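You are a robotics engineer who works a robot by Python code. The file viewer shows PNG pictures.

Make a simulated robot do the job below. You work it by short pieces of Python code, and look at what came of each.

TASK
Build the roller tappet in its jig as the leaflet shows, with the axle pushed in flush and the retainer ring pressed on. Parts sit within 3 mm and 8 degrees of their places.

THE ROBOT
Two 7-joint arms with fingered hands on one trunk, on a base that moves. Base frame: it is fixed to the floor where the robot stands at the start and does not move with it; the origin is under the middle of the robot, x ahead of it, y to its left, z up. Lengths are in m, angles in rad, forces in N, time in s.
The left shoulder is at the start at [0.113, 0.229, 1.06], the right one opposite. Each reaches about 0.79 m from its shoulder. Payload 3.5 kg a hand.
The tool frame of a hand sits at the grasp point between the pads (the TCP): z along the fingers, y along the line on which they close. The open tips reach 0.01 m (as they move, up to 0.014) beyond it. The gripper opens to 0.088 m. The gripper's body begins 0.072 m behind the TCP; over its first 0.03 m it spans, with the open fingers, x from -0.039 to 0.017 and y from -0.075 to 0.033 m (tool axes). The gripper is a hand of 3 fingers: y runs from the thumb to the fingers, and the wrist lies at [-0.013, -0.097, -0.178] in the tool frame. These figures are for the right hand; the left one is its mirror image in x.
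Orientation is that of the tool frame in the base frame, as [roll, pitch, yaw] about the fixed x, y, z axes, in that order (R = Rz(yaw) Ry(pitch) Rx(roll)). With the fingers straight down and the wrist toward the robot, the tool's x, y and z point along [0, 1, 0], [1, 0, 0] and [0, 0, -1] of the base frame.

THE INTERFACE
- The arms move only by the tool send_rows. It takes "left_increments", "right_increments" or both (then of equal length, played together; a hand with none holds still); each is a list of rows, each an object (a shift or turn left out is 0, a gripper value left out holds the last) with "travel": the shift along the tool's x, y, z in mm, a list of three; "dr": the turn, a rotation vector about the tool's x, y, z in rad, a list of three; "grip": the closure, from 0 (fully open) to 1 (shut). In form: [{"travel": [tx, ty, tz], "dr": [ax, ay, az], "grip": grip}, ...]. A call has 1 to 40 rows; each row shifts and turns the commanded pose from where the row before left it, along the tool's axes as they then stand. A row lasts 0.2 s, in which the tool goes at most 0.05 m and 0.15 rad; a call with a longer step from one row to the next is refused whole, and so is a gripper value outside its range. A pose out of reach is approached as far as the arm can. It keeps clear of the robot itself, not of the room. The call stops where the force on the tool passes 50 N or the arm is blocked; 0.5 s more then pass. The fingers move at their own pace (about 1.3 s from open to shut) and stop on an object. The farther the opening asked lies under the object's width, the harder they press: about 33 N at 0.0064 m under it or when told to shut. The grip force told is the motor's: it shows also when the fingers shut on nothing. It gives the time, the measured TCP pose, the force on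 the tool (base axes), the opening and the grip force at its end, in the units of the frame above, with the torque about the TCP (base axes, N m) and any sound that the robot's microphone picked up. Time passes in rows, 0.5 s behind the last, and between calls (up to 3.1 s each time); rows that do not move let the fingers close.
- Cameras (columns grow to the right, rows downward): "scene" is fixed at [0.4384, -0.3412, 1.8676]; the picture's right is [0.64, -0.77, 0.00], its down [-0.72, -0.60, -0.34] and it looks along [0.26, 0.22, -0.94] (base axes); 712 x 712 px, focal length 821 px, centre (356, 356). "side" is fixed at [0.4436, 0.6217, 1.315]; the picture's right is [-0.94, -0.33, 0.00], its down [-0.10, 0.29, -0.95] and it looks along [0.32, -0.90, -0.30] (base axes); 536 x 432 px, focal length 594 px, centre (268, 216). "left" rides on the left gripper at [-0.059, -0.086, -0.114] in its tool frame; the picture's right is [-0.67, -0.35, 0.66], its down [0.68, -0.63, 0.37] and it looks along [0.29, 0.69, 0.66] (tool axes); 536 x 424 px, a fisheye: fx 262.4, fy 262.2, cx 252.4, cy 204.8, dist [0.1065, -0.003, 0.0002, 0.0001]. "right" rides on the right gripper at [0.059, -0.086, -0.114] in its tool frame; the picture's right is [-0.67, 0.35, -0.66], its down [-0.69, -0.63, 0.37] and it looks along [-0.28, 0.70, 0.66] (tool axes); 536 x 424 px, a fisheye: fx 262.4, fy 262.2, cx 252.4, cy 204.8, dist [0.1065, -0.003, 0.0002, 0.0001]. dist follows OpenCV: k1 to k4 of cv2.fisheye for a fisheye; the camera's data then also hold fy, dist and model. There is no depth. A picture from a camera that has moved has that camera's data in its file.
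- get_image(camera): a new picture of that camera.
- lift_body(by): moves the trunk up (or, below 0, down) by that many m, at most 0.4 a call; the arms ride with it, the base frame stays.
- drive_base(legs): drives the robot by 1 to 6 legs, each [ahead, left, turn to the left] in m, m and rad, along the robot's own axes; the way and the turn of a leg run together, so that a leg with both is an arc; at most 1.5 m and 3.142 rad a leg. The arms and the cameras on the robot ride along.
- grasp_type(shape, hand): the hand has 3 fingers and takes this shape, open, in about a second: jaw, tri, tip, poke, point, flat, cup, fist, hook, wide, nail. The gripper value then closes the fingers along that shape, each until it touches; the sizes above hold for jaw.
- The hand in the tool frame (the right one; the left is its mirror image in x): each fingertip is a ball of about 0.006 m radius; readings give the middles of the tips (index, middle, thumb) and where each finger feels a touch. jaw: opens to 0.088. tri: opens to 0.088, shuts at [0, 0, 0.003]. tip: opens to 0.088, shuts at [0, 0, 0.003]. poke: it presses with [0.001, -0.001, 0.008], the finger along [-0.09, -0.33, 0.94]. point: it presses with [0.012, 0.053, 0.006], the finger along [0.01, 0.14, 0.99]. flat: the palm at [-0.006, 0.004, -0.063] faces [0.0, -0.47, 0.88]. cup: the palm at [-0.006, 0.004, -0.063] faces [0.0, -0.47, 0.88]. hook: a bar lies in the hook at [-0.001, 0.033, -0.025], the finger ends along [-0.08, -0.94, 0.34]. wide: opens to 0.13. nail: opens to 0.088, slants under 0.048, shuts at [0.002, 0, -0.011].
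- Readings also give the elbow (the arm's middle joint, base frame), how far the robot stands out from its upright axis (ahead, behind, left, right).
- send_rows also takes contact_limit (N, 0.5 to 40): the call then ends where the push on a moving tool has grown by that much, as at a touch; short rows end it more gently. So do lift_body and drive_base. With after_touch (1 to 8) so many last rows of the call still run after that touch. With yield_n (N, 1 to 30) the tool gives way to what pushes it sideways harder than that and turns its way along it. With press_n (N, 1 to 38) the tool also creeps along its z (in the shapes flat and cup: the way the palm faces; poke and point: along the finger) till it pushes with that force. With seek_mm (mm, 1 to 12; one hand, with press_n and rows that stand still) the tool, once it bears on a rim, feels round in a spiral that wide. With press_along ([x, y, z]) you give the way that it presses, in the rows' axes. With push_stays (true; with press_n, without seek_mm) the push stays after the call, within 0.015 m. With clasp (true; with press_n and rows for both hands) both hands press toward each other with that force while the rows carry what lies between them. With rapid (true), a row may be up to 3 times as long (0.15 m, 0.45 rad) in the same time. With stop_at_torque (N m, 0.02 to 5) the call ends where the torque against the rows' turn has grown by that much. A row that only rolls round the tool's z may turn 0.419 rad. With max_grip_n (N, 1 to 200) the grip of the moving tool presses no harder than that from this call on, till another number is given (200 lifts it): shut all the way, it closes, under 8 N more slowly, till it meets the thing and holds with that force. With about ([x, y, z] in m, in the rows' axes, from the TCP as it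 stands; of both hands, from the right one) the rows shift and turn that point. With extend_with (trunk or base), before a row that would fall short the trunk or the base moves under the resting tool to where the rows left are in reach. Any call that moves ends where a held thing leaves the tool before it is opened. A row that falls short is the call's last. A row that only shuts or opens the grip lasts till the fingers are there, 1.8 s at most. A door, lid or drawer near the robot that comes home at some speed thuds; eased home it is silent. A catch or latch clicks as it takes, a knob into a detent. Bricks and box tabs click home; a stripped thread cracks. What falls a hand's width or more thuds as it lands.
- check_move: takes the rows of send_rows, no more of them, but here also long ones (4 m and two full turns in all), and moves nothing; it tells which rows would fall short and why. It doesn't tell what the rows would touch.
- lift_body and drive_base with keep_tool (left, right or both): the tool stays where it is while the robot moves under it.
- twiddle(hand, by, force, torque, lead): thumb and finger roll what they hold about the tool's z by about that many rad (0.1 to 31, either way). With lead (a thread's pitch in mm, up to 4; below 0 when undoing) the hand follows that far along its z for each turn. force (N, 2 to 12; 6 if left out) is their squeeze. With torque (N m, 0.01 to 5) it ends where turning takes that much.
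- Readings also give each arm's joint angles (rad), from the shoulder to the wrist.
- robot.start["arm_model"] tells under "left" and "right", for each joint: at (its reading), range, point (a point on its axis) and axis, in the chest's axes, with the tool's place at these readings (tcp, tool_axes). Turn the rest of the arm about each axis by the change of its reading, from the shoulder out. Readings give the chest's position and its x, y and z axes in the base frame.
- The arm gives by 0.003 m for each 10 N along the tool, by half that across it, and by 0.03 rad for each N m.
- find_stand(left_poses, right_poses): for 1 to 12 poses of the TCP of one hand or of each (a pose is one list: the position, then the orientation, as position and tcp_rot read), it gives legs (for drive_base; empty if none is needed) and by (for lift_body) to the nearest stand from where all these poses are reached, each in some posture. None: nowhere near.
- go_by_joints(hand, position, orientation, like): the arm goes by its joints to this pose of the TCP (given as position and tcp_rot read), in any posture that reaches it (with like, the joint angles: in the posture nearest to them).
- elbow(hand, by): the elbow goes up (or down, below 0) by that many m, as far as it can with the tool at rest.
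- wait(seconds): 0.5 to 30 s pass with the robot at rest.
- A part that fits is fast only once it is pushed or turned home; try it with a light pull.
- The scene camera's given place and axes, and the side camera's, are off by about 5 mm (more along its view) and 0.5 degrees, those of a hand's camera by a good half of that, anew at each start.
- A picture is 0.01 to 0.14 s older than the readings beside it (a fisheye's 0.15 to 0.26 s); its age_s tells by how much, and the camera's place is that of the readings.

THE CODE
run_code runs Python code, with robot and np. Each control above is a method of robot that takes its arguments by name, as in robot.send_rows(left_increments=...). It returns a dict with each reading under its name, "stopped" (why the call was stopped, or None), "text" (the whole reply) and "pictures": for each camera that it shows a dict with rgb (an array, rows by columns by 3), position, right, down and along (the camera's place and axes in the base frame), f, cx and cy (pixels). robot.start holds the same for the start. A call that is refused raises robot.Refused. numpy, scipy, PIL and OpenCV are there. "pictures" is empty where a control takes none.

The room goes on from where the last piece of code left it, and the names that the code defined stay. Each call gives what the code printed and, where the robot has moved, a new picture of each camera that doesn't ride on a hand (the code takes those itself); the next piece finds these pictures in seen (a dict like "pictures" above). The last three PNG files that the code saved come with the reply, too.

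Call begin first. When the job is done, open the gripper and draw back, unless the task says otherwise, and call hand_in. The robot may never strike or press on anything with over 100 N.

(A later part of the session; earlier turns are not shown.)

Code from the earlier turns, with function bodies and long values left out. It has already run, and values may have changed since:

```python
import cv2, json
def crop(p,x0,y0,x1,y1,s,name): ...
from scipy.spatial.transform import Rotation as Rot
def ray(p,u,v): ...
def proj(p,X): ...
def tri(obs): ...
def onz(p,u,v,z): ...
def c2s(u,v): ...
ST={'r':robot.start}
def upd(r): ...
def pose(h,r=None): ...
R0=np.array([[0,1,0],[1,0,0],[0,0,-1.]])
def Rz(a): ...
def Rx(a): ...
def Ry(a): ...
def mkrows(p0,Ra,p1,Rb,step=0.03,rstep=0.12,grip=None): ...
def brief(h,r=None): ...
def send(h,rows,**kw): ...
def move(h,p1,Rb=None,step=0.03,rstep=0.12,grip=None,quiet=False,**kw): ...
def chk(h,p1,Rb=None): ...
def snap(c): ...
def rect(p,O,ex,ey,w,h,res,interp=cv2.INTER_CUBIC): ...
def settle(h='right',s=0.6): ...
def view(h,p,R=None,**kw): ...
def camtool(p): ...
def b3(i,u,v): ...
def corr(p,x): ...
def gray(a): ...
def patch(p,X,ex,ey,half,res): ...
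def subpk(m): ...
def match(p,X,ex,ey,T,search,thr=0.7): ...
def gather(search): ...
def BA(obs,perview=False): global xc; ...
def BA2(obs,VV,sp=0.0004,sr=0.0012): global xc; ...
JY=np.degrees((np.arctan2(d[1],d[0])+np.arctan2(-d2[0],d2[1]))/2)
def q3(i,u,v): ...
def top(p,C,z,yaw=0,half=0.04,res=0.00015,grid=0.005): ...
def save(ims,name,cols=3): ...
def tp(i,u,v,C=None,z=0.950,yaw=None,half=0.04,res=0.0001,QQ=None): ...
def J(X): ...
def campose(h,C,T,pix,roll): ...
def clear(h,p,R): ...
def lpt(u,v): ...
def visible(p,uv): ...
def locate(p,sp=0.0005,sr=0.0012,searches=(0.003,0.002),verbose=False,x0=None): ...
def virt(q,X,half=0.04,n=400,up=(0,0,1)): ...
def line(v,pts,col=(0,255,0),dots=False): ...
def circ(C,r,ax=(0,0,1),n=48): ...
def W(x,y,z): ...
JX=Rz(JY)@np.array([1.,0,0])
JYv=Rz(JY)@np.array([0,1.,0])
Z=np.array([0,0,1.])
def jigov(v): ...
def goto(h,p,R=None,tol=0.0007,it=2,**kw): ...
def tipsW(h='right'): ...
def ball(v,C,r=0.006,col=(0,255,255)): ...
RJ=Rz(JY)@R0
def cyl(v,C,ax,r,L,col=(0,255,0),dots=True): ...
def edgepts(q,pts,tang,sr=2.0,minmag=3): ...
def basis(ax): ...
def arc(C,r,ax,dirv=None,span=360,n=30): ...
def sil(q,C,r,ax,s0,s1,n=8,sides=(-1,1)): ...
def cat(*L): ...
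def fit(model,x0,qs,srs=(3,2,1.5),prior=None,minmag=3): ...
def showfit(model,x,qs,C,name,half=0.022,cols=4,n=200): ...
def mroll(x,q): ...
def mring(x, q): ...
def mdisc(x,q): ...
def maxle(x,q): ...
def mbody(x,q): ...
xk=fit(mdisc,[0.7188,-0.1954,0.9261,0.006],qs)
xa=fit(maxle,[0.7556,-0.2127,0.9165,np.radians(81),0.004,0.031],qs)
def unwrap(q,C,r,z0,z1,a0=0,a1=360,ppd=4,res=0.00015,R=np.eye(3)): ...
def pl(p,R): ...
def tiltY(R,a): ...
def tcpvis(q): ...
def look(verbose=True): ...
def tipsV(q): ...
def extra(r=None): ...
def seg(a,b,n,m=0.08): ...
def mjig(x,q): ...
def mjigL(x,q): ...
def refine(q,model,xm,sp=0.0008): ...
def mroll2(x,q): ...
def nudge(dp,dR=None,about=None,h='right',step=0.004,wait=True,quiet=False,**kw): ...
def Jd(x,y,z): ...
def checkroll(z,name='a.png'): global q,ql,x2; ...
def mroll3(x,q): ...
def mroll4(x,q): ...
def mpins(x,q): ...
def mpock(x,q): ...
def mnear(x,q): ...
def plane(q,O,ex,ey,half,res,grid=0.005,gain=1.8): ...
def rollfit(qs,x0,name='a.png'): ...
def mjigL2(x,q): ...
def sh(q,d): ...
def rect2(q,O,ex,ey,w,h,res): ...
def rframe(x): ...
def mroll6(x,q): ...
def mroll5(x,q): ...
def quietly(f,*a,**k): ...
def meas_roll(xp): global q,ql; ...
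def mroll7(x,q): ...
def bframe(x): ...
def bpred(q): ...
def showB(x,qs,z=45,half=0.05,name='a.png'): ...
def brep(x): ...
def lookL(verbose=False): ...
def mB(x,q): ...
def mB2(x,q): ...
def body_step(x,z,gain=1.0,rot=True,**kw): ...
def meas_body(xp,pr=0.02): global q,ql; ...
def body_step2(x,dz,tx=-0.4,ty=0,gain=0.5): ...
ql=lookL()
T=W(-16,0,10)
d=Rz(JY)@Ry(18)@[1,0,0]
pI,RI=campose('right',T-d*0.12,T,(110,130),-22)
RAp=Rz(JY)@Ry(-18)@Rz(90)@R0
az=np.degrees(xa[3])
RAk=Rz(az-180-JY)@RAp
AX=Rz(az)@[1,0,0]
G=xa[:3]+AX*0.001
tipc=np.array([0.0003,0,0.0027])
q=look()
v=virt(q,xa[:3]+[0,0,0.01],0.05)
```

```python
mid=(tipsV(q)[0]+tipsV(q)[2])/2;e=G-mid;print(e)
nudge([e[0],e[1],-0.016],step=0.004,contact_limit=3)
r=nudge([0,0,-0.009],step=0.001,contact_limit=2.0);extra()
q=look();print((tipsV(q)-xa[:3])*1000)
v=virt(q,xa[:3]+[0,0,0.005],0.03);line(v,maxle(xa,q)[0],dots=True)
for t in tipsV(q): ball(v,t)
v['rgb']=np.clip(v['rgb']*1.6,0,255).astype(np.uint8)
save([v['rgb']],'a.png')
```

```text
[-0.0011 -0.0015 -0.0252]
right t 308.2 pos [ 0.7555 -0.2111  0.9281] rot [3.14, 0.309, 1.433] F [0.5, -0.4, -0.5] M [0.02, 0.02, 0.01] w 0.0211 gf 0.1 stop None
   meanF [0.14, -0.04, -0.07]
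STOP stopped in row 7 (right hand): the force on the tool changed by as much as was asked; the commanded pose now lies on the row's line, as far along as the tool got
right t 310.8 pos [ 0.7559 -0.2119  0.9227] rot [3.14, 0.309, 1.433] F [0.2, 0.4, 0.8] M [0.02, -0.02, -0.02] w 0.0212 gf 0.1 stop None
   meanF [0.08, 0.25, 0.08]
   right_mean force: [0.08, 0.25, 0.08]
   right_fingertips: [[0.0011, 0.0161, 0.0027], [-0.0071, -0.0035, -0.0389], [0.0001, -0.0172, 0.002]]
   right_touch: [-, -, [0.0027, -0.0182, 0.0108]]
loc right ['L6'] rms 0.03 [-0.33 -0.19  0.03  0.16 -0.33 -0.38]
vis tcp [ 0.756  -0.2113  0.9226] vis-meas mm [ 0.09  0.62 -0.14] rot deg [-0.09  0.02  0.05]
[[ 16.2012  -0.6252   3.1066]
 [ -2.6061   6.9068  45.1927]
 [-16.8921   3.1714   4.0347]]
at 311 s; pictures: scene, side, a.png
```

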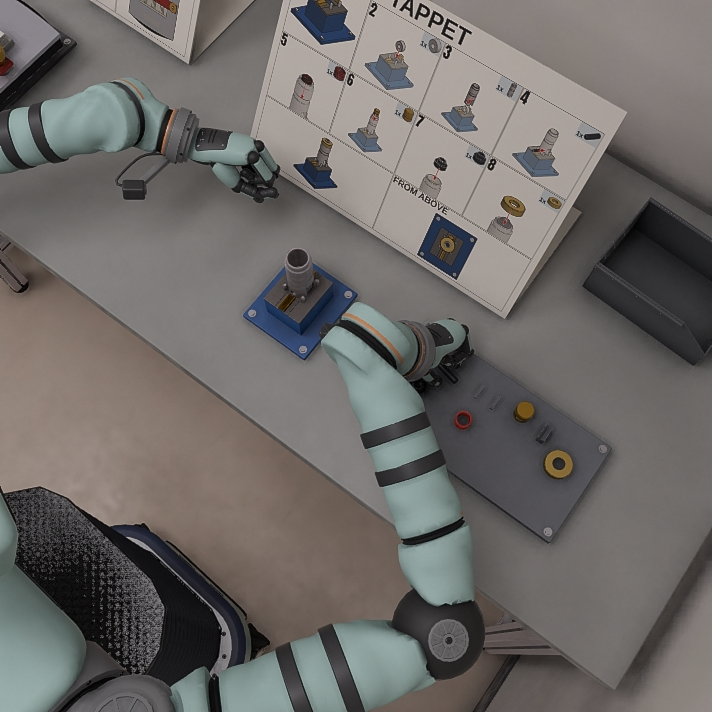

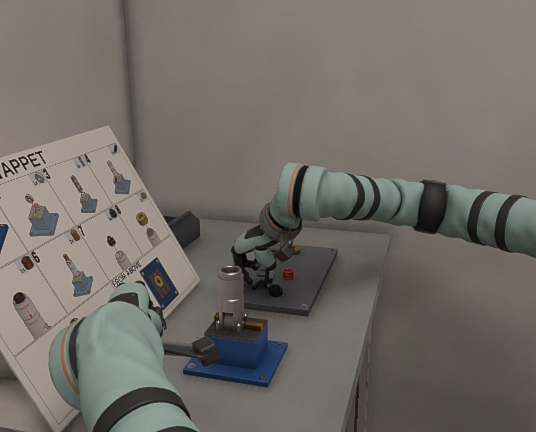

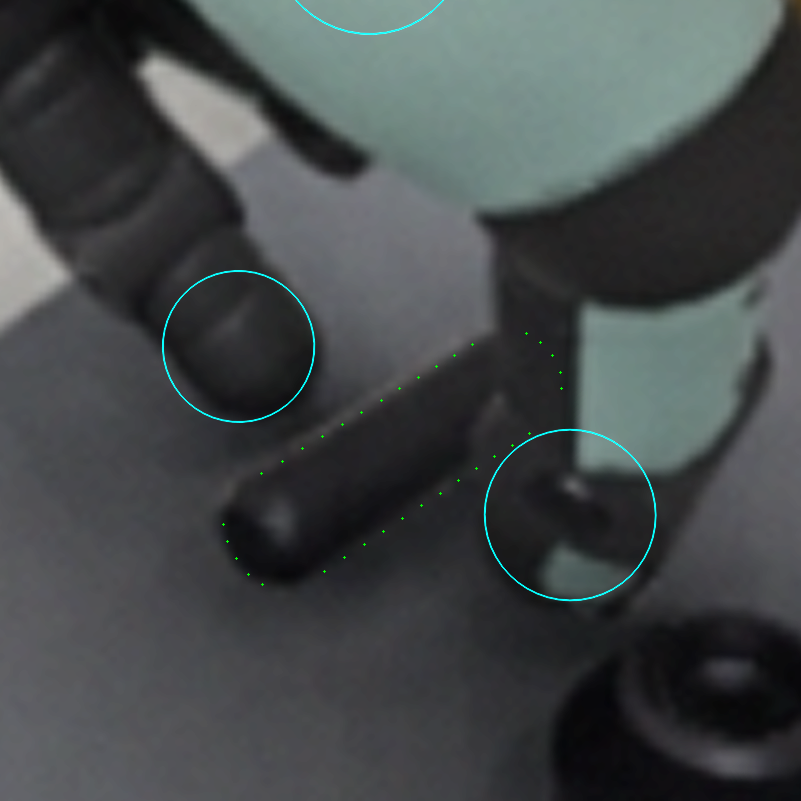

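```python
dn=[float(a) for a in pose('right')[1].T@[0,0,-1]]
r=send('right',[{'grip':1.0}],max_grip_n=5,press_n=2,press_along=dn);brief('right');extra();settle();extra()
qa0=look()
nudge([0,0,0.016],step=0.004);extra()
qa1=look()
ims=[]
for qq,dz in((qa0,0),(qa1,0.016)):
    v=virt(qq,xa[:3]+[0,0,0.005+dz],0.03);line(v,maxle(xa+np.r_[0,0,dz,0,0,0],qq)[0],dots=True);v['rgb']=np.clip(v['rgb']*1.6,0,255).astype(np.uint8);ims.append(v['rgb'])
save(ims,'a.png')
```

```text
right t 312.1 pos [ 0.756  -0.2116  0.9229] rot [3.138, 0.312, 1.433] F [1.3, -0.2, 3.1] M [-0.02, -0.05, 0.02] w 0.0041 gf 5.1 stop None
   right_fingertips: [[0.0016, 0.0084, 0.004], [-0.0071, -0.0031, -0.0415], [-0.0001, -0.008, 0.0023]]
   right_touch: [[0.0017, 0.008, 0.0075], -, [0.0003, -0.0026, 0.0042]]
   right_mean force: [0.81, -0.29, 3.02]
   right_fingertips: [[0.0006, 0.0083, 0.0042], [-0.0068, -0.0027, -0.0461], [-0.0005, -0.0066, 0.0019]]
   right_touch: [[0.0013, 0.0062, 0.0058], -, [0.0001, -0.0035, 0.0039]]
loc right ['L6'] rms 0.03 [-0.34 -0.14  0.07  0.08 -0.36 -0.35]
vis tcp [ 0.7561 -0.211   0.923 ] vis-meas mm [ 0.12  0.53 -0.21] rot deg [0.01 0.03 0.02]
right t 314.5 pos [ 0.7556 -0.2109  0.9375] rot [3.14, 0.311, 1.434] F [-0.2, 1.4, 0.2] M [0.0, -0.03, -0.01] w 0.0015 gf 3.3 stop None
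   meanF [0.54, -0.4, -0.17]
   right_mean force: [0.54, -0.4, -0.17]
   right_fingertips: [[0.0006, 0.0083, 0.0042], [-0.0068, -0.0027, -0.0461], [0.0001, -0.0082, 0.0026]]
   right_touch: [[0.0011, 0.0039, 0.0052], -, [0.0011, -0.0027, 0.0053]]
loc right ['L4', 'L6'] rms 0.03 [-0.14 -0.68 -0.57  0.96 -0.05 -0.15]
vis tcp [ 0.7564 -0.2105  0.9369] vis-meas mm [ 0.77  0.36 -0.63] rot deg [ 0.   -0.02 -0.  ]
at 315 s; pictures: scene, side, a.png
```

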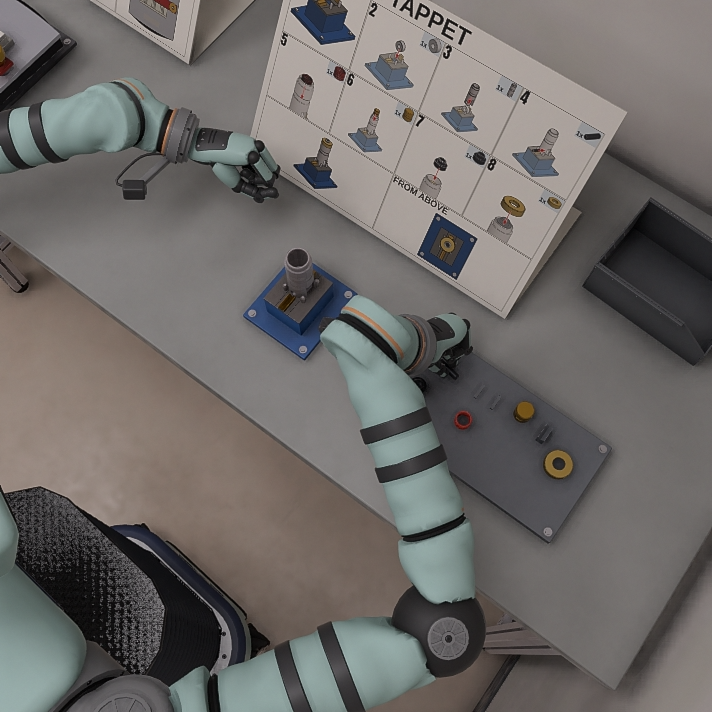

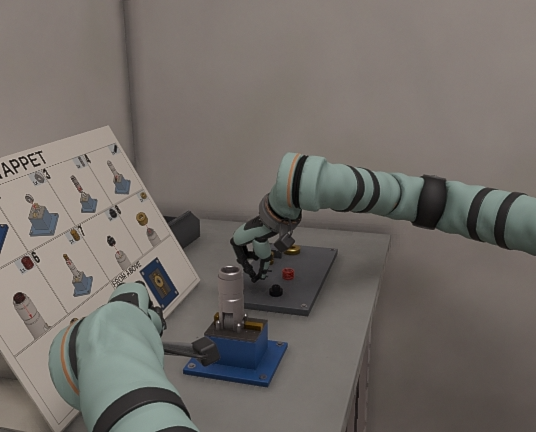

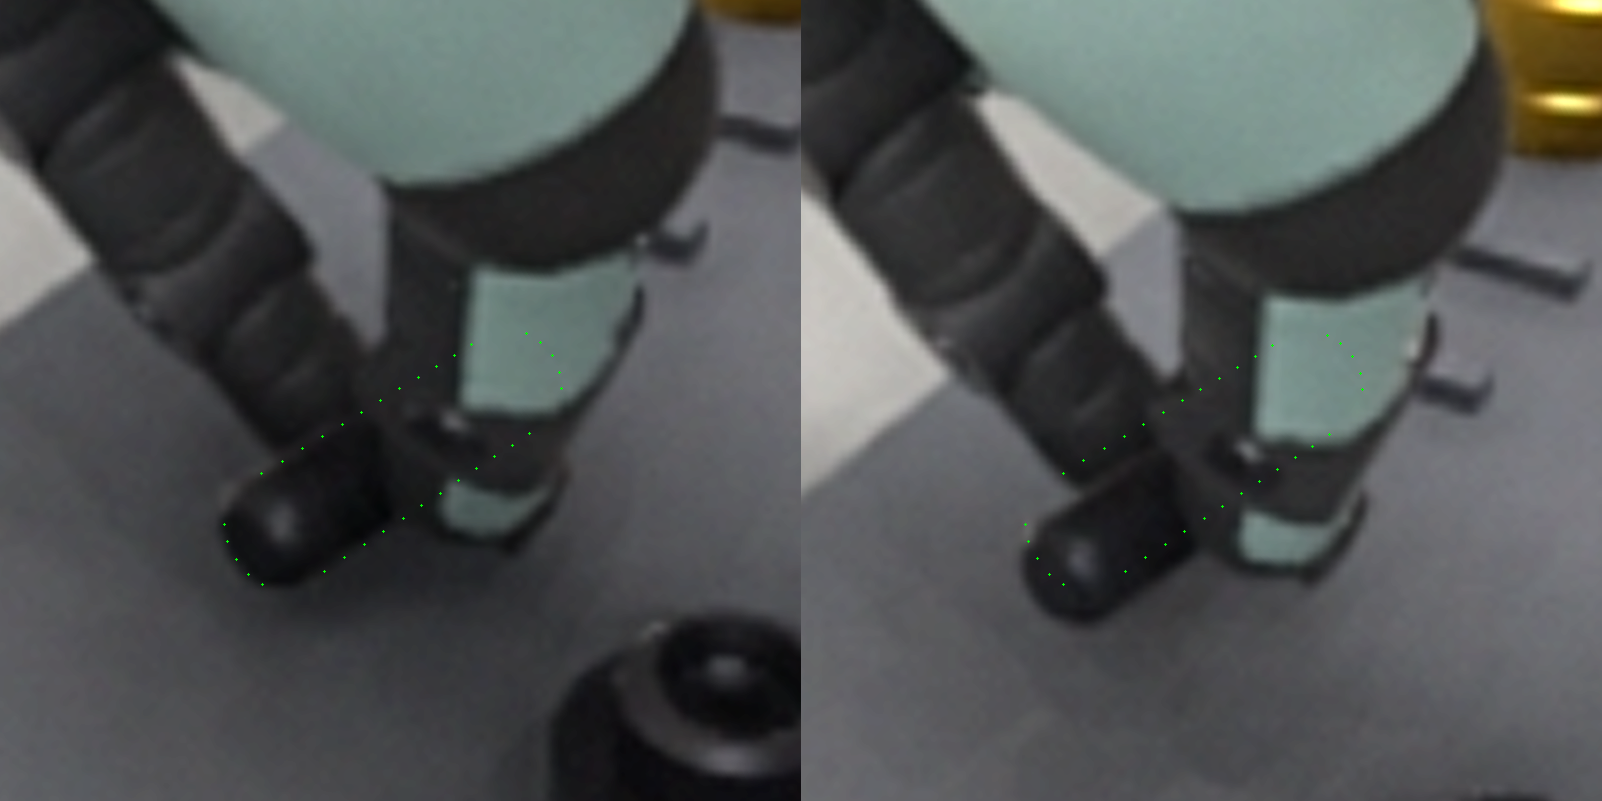

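```python
settle(s=6);brief('right');extra()
qa2=look()
ims=[]
for qq in(qa1,qa2):
    ims.append(np.clip(cv2.resize(qq['rgb'][215:315,175:275],(700,700),interpolation=cv2.INTER_CUBIC)*1.8,0,255).astype(np.uint8))
save(ims,'a.png')
```

```text
right t 320.5 pos [ 0.7557 -0.2109  0.9374] rot [3.14, 0.311, 1.434] F [-0.6, -0.2, -0.1] M [0.0, 0.02, -0.02] w 0.0015 gf 3.3 stop None
   right_mean force: [0.14, -0.04, -0.14]
   right_fingertips: [[0.0006, 0.0083, 0.0042], [-0.0068, -0.0027, -0.0461], [0.0001, -0.0082, 0.0026]]
   right_touch: [[0.0014, 0.0039, 0.0056], -, [0.0011, -0.003, 0.0053]]
loc right ['L4', 'L6'] rms 0.03 [-0.18 -0.67 -0.51  0.92 -0.09 -0.2 ]
vis tcp [ 0.7564 -0.2106  0.9368] vis-meas mm [ 0.68  0.34 -0.61] rot deg [ 0.   -0.01  0.  ]
at 321 s; pictures: scene, side, a.png
```

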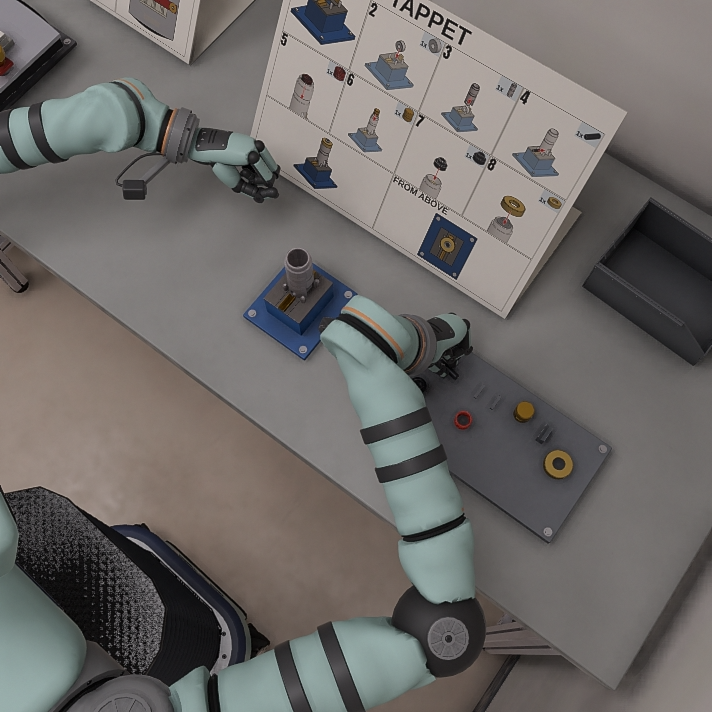

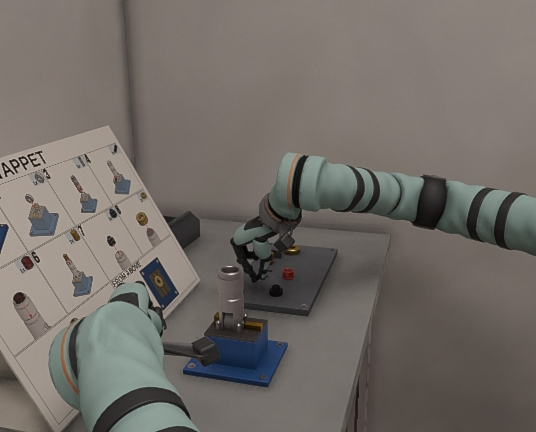

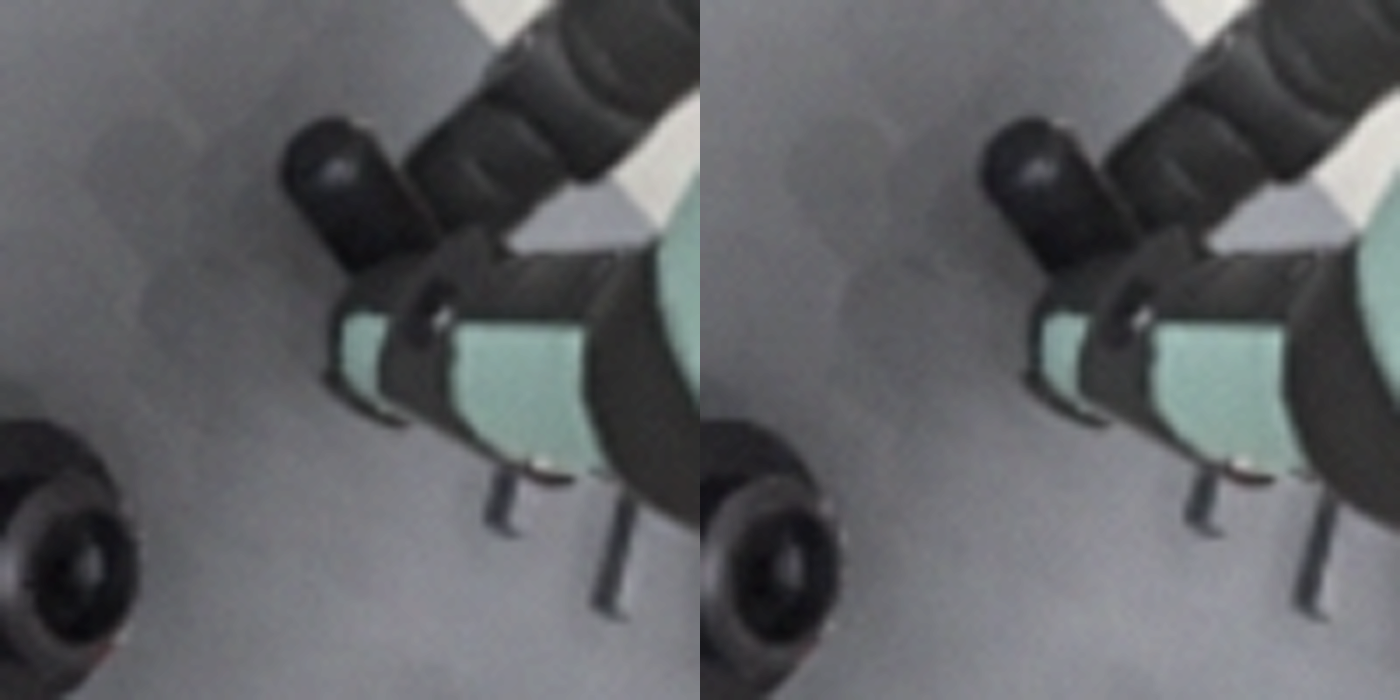

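```python
nudge([0,0,0.035],step=0.007,quiet=True,wait=False)
move('right',[0.71,-0.17,0.98],RAp,step=0.008,rstep=0.06);extra()
move('right',W(-48,-50,32),RAp,step=0.008)
move('right',W(-45,0,30),RAp,step=0.006,contact_limit=3);settle();extra()
q=look();ql=lookL()
def aframe(x): return x[:3],Rz(np.degrees(x[3]))@Ry(np.degrees(x[4]))@[1,0,0]
def mA(x,q):
    C,ax=aframe(x);r=0.0041;L=0.0305;d=q['position']-C
    if q['cam']=='left':
        return cat(sil(q,C,r,ax,-0.013,-0.008,6),sil(q,C,r,ax,0.008,0.013,6),seg(C-ax*L/2-Z*0.0022,C-ax*L/2+Z*0.0022,4),seg(C+ax*L/2-Z*0.0022,C+ax*L/2+Z*0.0022,4))
    return cat(sil(q,C,r,ax,-0.013,-0.004,10),arc(C-ax*L/2,r*0.7,ax,-d,120,6))
ain=np.array([0.0005,0,0.0068])
x1=np.r_[q['vp']+q['vR']@ain,np.radians(JY),0];print(J(x1[:3]))
def showA(x,qs,C,half=0.03,name='a.png'):
    ims=[]
    for qq in qs:
        v=virt(qq,C,half,400);v['rgb']=np.clip(v['rgb']*1.6,0,255).astype(np.uint8);line(v,mA(x,qq)[0],dots=True)
        line(v,[W(-17,0,3.7),W(-39.6,0,3.7)],(0,255,255));ims.append(v['rgb'])
    save(ims,name,2)
showA(x1,[q,ql],W(-35,0,20),0.035)
```

```text
right t 326.0 pos [ 0.7294 -0.1881  0.9787] rot [-3.139, 0.315, 2.408] F [-0.5, -1.2, 0.3] M [0.01, -0.02, -0.01] w 0.0007 gf 3.7 stop stopped in row 18 (right hand): the held thing left the tool; the commanded pose is now the measured one
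   right_fingertips: [[0.0017, 0.005, 0.0032], [-0.0068, -0.0029, -0.0449], [0.0, -0.0036, 0.0023]]
   stopped in row 18 (right hand): the held thing left the tool; the commanded pose is now the measured one
right t 330.1 pos [ 0.6714 -0.0641  0.9807] rot [-3.14, 0.312, -3.075] F [0.5, 0.0, -0.6] M [-0.03, -0.02, 0.0] w 0.0001 gf 5.1 stop None
right t 332.6 pos [ 0.6692 -0.0144  0.9814] rot [-3.14, 0.31, -3.075] F [0.1, 0.7, 0.8] M [-0.02, -0.02, -0.03] w 0.0001 gf 5.1 stop None
   right_mean force: [0.35, 0.16, 0.24]
   right_fingertips: [[0.0019, 0.0038, 0.003], [-0.0071, -0.0017, -0.0485], [0.0, -0.0036, 0.0023]]
loc right ['j2', 'L1', 'L3', 'L8'] rms 0.10 [ 0.8  -0.56  0.03 -0.31  1.31  0.38]
vis tcp [ 0.6696 -0.0137  0.9815] vis-meas mm [ 0.5   0.52 -0.  ] rot deg [ 0.27 -0.03  0.03]
[-44.2081   0.2006  24.8738]
at 333 s; pictures: scene, side, a.png
```

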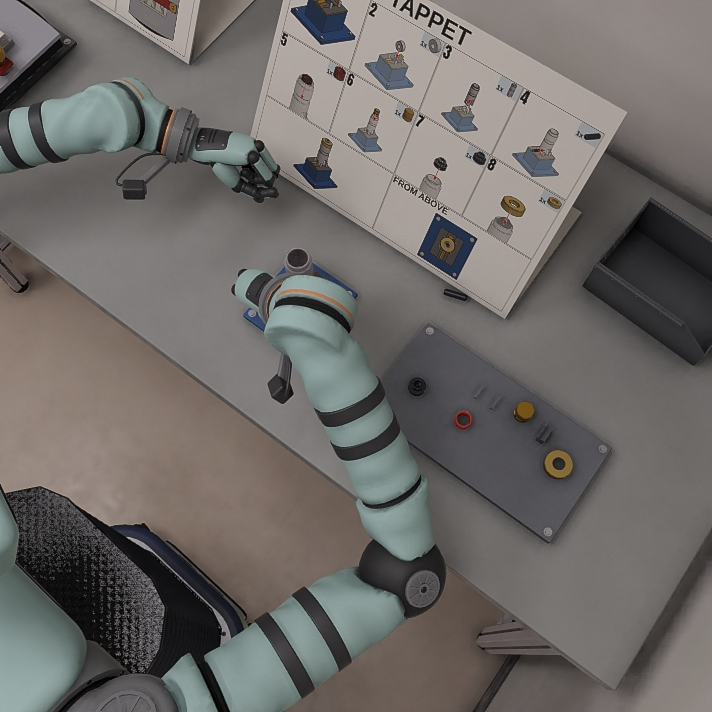

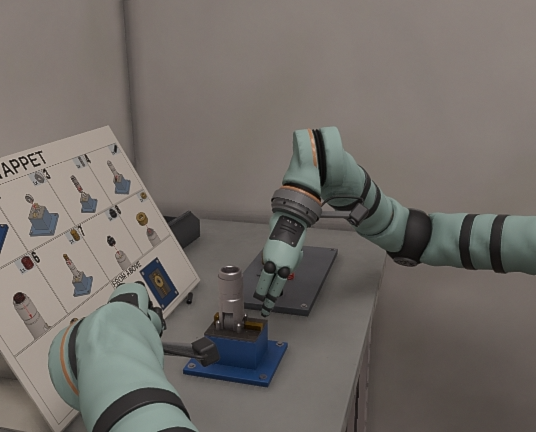

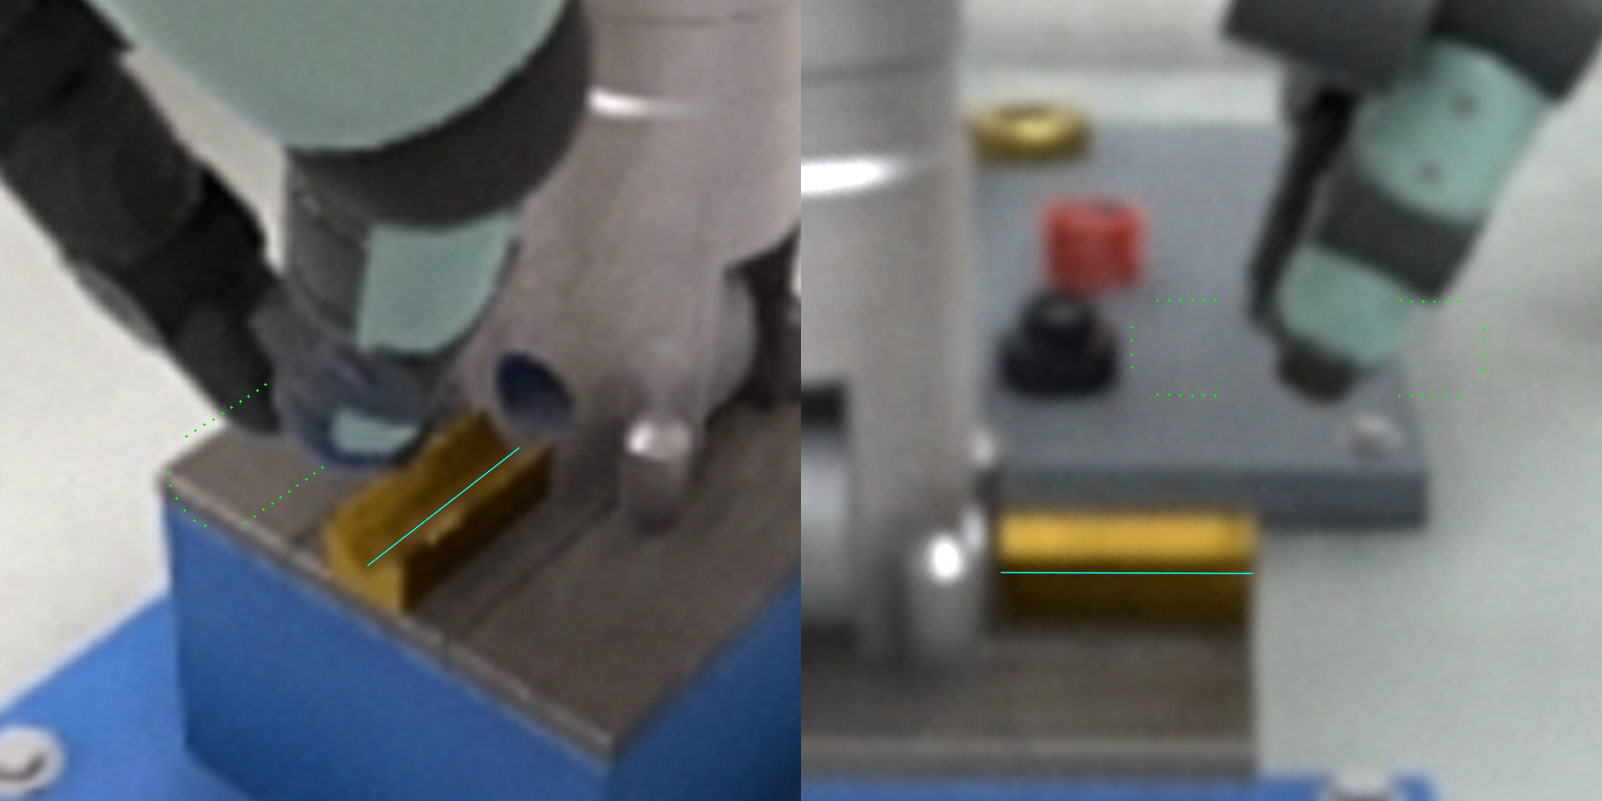

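```python
class Stop(Exception): pass
_move=move
def move(h,p1,Rb=None,**kw):
    r=_move(h,p1,Rb,**kw)
    if r['stopped'] and 'left the tool' in r['stopped']: raise Stop(r['stopped'])
    return r
move('right',W(-60,-60,45),RAp,quiet=True)
move('right',[0.72,-0.17,1.01],R0,quiet=True)
qs=[]
for p_,R_ in(([0.78,-0.17,0.99],R0),([0.78,-0.23,0.99],Rz(30)@R0),([0.79,-0.13,0.98],Rz(-15)@R0)):
    move('right',p_,R_,quiet=True);settle();qs.append(look())
s=snap('scene');print(onz(s,455,294,0.90))
save([np.vstack([qq['rgb']]) for qq in qs],'a.png')
```

```text
loc right ['j4', 't2', 'L2', 'L3', 'L4', 'L5', 'L6', 'L10', 'L11', 'L13'] rms 0.10 [ 0.    1.77 -0.22 -1.44 -0.97  0.61]
vis tcp [ 0.7797 -0.1696  0.9883] vis-meas mm [ 0.13 -0.45 -0.84] rot deg [-0.04 -0.01  0.02]
loc right ['t2', 'L2', 'L3', 'L4', 'L5', 'L6', 'L10', 'L11', 'L13'] rms 0.06 [-0.09  0.5   0.85 -0.55 -0.92  0.82]
vis tcp [ 0.7811 -0.2302  0.9886] vis-meas mm [ 0.79 -0.72 -0.97] rot deg [-0.04  0.06 -0.01]
loc right ['j4', 't2', 'L2', 'L3', 'L4', 'L5', 'L6', 'L10', 'L11', 'L13'] rms 0.12 [ 0.74 -0.38  0.07  0.51 -0.03 -0.41]
vis tcp [ 0.7908 -0.1304  0.9791] vis-meas mm [-0.07 -0.05 -1.28] rot deg [0.01 0.05 0.02]
[ 0.8565 -0.1588  0.9   ]
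at 344 s; pictures: scene, side, a.png
```

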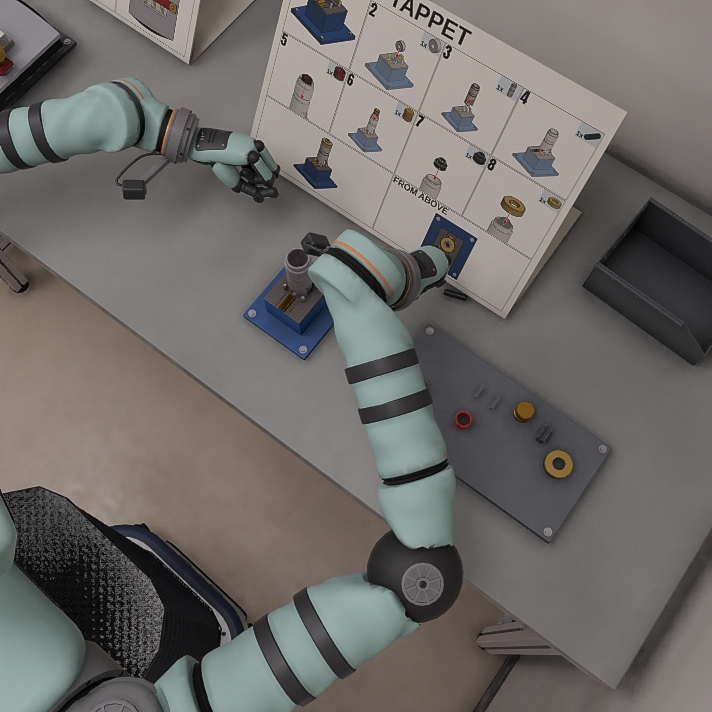

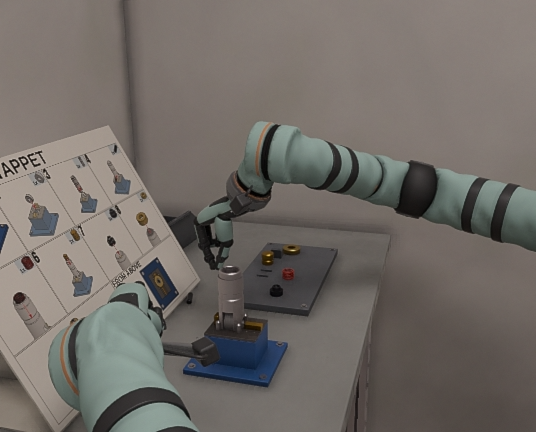

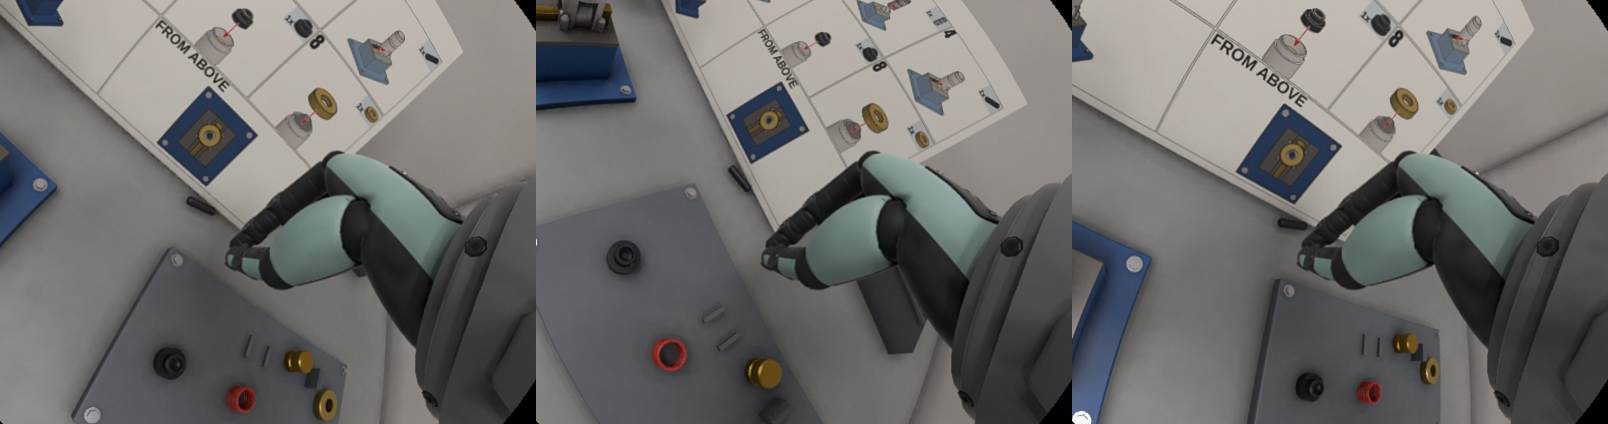

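```python
A=tri([(qs[0],190,201),(qs[1],731-536,169),(qs[2],1280-1072,223)]);B=tri([(qs[0],213,212),(qs[1],748-536,190),(qs[2],1305-1072,226)]);print(A,B)
d=B[0]-A[0]
xa2=fit(maxle,np.r_[(A[0]+B[0])/2,np.arctan2(d[1],d[0])+np.pi,0.0042,0.0303],qs[:2]+[qs[2]],prior=[.003,.003,.003,.1,.0002,.0005]);print(np.degrees(xa2[3]))
ims=showfit(maxle,xa2,qs,xa2[:3],None,0.035,n=260)+[top(qq,xa2[:3],xa2[2]-0.004,0,0.039,0.00015) for qq in qs]
save(ims,'a.png')
xk2=fit(mdisc,xk,qs[:3]);print(xk)
```

```text
(array([ 0.8448, -0.1409,  0.9036]), [0.7, 0.2, 0.7]) (array([ 0.8551, -0.1664,  0.9039]), [0.4, 0.2, 0.4])
fit n 100 med 0.10 [ 0.8494 -0.1524  0.905   1.964   0.0042  0.0299]
112.52652585714665
fit n 86 med 0.17 [ 0.7179 -0.1953  0.9275  0.0048]
[ 0.7186 -0.1951  0.927   0.0048]
at 344 s; pictures: a.png
```

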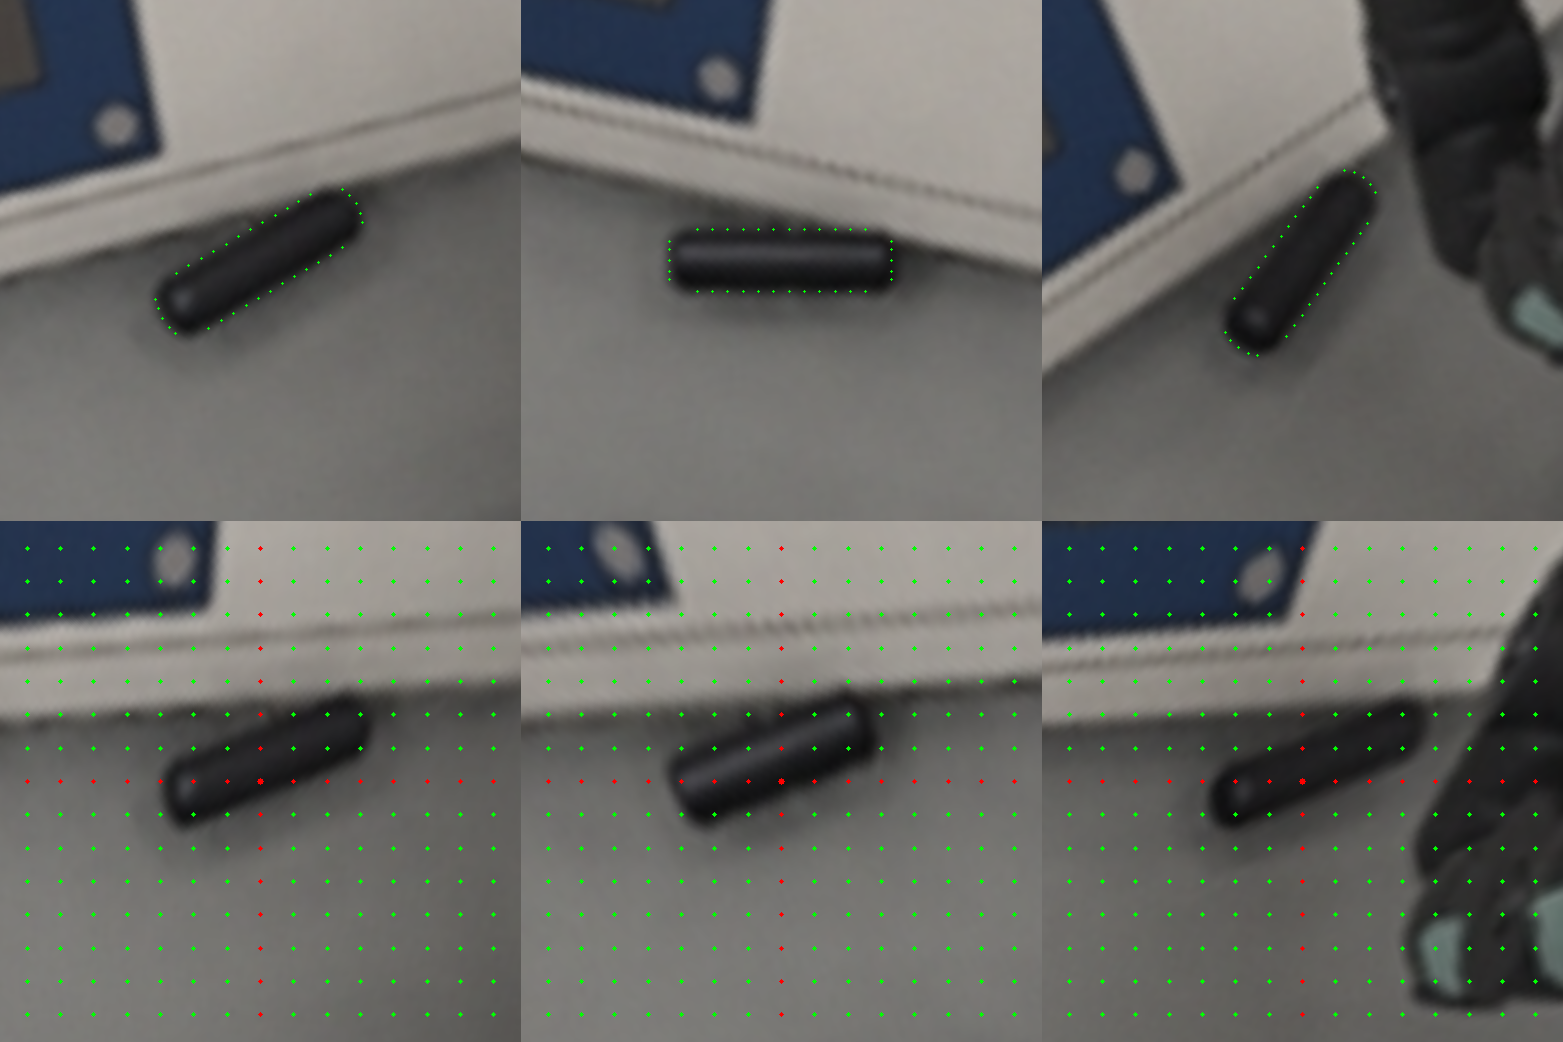

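```python
move('right',[0.79,-0.16,0.99],R0,quiet=True)
r=upd(robot.grasp_type(shape='poke',hand='right'));settle(s=1);print(ST['r']['right_fingertips'],ST['r']['right_grip_width'])
az=np.degrees(xa2[3]);U=Rz(az-90)@np.array([1.,0,0]);AX=Rz(az)@np.array([1.,0,0])
RP=Rz(10)@Ry(-22)@R0
tip0=np.array(ST['r']['right_fingertips'][0])
Bt=xa2[:3]+AX*0.002+U*0.0055+Z*0.0084
print(chk('right',Bt-RP@tip0,RP)[:300],clear('right',Bt-RP@tip0,RP))
goto('right',Bt+[-0.008,0,0.03]-RP@tip0,RP,step=0.012,contact_limit=4)
q=look();ql=lookL();sd=snap('side')
ims=[]
for qq in(q,ql):
    v=virt(qq,xa2[:3]+[0,0,0.03],0.06);line(v,maxle(xa2,qq)[0],dots=True)
    for t in tipsV(q): ball(v,t)
    ims.append(v['rgb'])
save(ims,'a.png')
```

```text
[[0.0024, -0.0012, 0.0029], [-0.0079, -0.003, -0.0391], [0.0048, -0.002, -0.034]] 0.0
every row is in reach
right fingertips at the last pose, as now bent (base frame): [[0.853, -0.148, 0.914], [0.838, -0.161, 0.951], [0.838, -0.147, 0.947]] {'zmin': np.float64(0.887), 'leaf': np.float64(-0.039), 'wrist': array([ 0.702, -0.191,  1.045])}
right t 353.3 pos [ 0.8459 -0.1525  0.9454] rot [2.758, -0.006, 1.747] F [-0.4, 0.0, 0.0] M [-0.02, 0.02, -0.02] w 0.0 gf 0.1 stop None
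loc right ['L2', 'L3', 'L4', 'L5', 'L10', 'L11', 'L13'] rms 0.05 [ 0.72 -0.52 -0.27  0.43  0.36  0.94]
vis tcp [ 0.8462 -0.1515  0.9458] vis-meas mm [0.34 1.04 0.43] rot deg [ 0.02 -0.05  0.02]
at 353 s; pictures: scene, side, a.png
```

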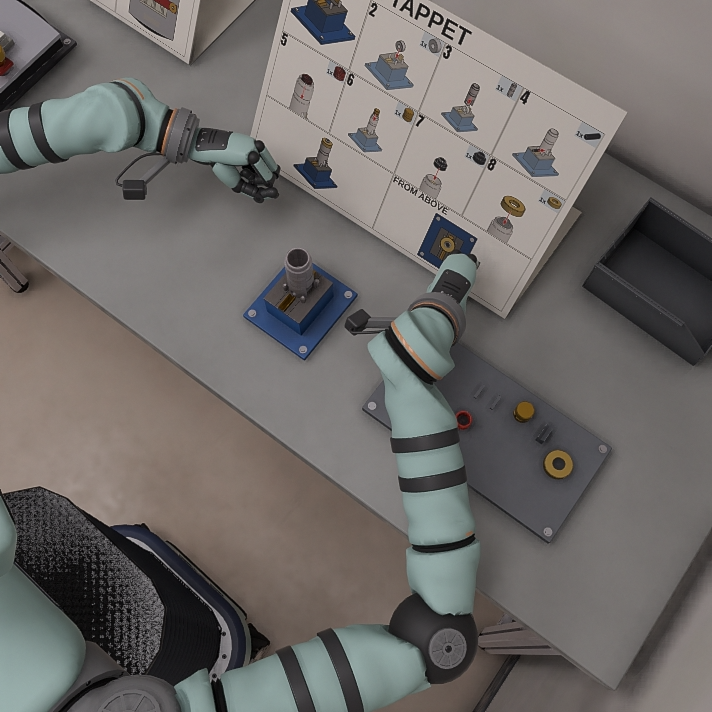

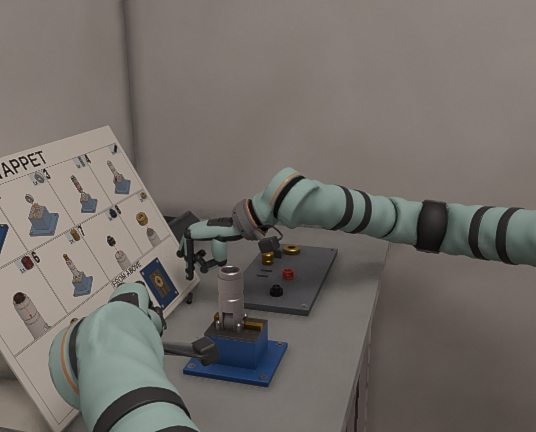

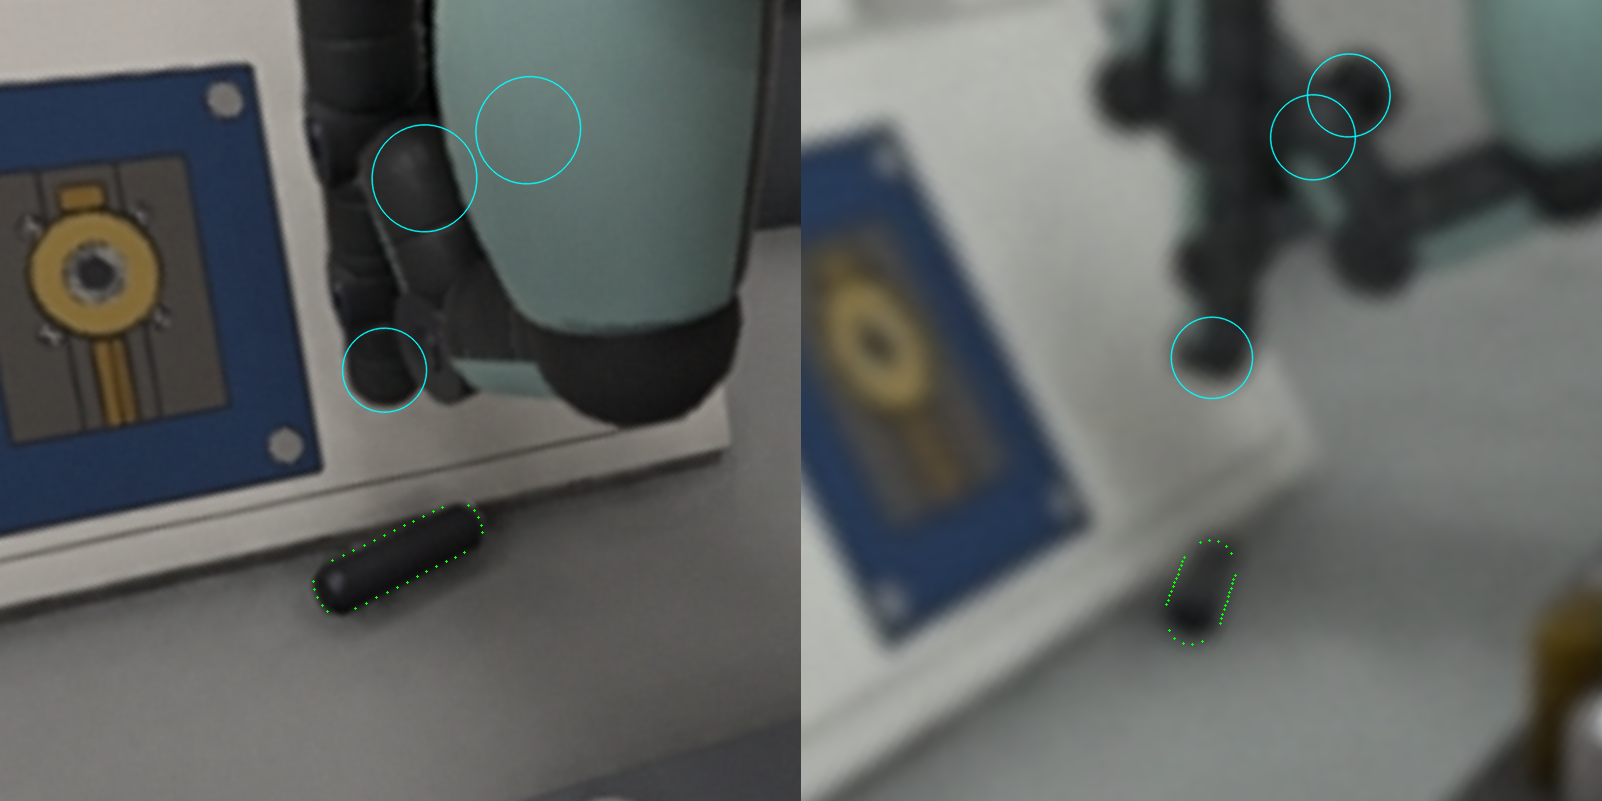

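```python
t=tipsV(q)[0];tgt=xa2[:3]+AX*0.001+U*0.0046+Z*0.013
nudge(tgt-t,step=0.004,contact_limit=3)
q=look();t=tipsV(q)[0];e=tgt-t;print(e)
if np.hypot(e[0],e[1])>0.0007: nudge([e[0],e[1],0]);q=look()
nudge([0,0,-0.0065],step=0.0008,contact_limit=1.5);extra()
q=look();t=tipsV(q)[0];print('rel',(t-xa2[:3])@np.c_[U,AX,Z]*1000)
ql=lookL();ims=[]
for qq in(q,ql):
    v=virt(qq,xa2[:3]+[0,0,0.01],0.035);line(v,maxle(xa2,qq)[0],dots=True)
    ims.append(v['rgb'])
save(ims,'a.png')
```

```text
right t 355.8 pos [ 0.8531 -0.1521  0.9203] rot [2.758, -0.006, 1.747] F [0.3, -0.1, 0.0] M [-0.04, 0.0, -0.02] w 0.0 gf 0.0 stop None
   meanF [0.24, -0.21, -0.17]
loc right ['L2', 'L4', 'L5', 'L6', 'L10', 'L11', 'L13'] rms 0.07 [-0.25 -0.83  0.5   0.06 -0.94  1.04]
vis tcp [ 0.8533 -0.1525  0.9207] vis-meas mm [ 0.19 -0.44  0.42] rot deg [ 0.01 -0.04  0.04]
[0.0004 0.0004 0.0004]
STOP stopped in row 9 (right hand): the force on the tool changed by as much as was asked; the commanded pose now lies on the row's line, as far along as the tool got
right t 358.9 pos [ 0.8538 -0.152   0.9163] rot [2.758, -0.006, 1.747] F [-0.3, -0.5, 1.0] M [-0.01, 0.0, -0.02] w 0.0 gf 0.0 stop None
   meanF [-0.19, 0.06, 0.65]
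   right_mean force: [-0.19, 0.06, 0.65]
   right_fingertips: [[0.0018, -0.0002, 0.0026], [-0.0079, -0.003, -0.0391], [0.005, -0.0018, -0.0337]]
   right_touch: [[0.0011, -0.0037, 0.0064], -, -]
loc right ['L2', 'L4', 'L5', 'L6', 'L10', 'L11', 'L13'] rms 0.05 [-0.13 -0.92  0.19  0.32 -0.81  0.38]
vis tcp [ 0.8532 -0.1521  0.9152] vis-meas mm [-0.64 -0.1  -1.11] rot deg [ 0.02 -0.06  0.  ]
rel [4.763  0.4598 7.7126]
at 359 s; pictures: scene, side, a.png
```

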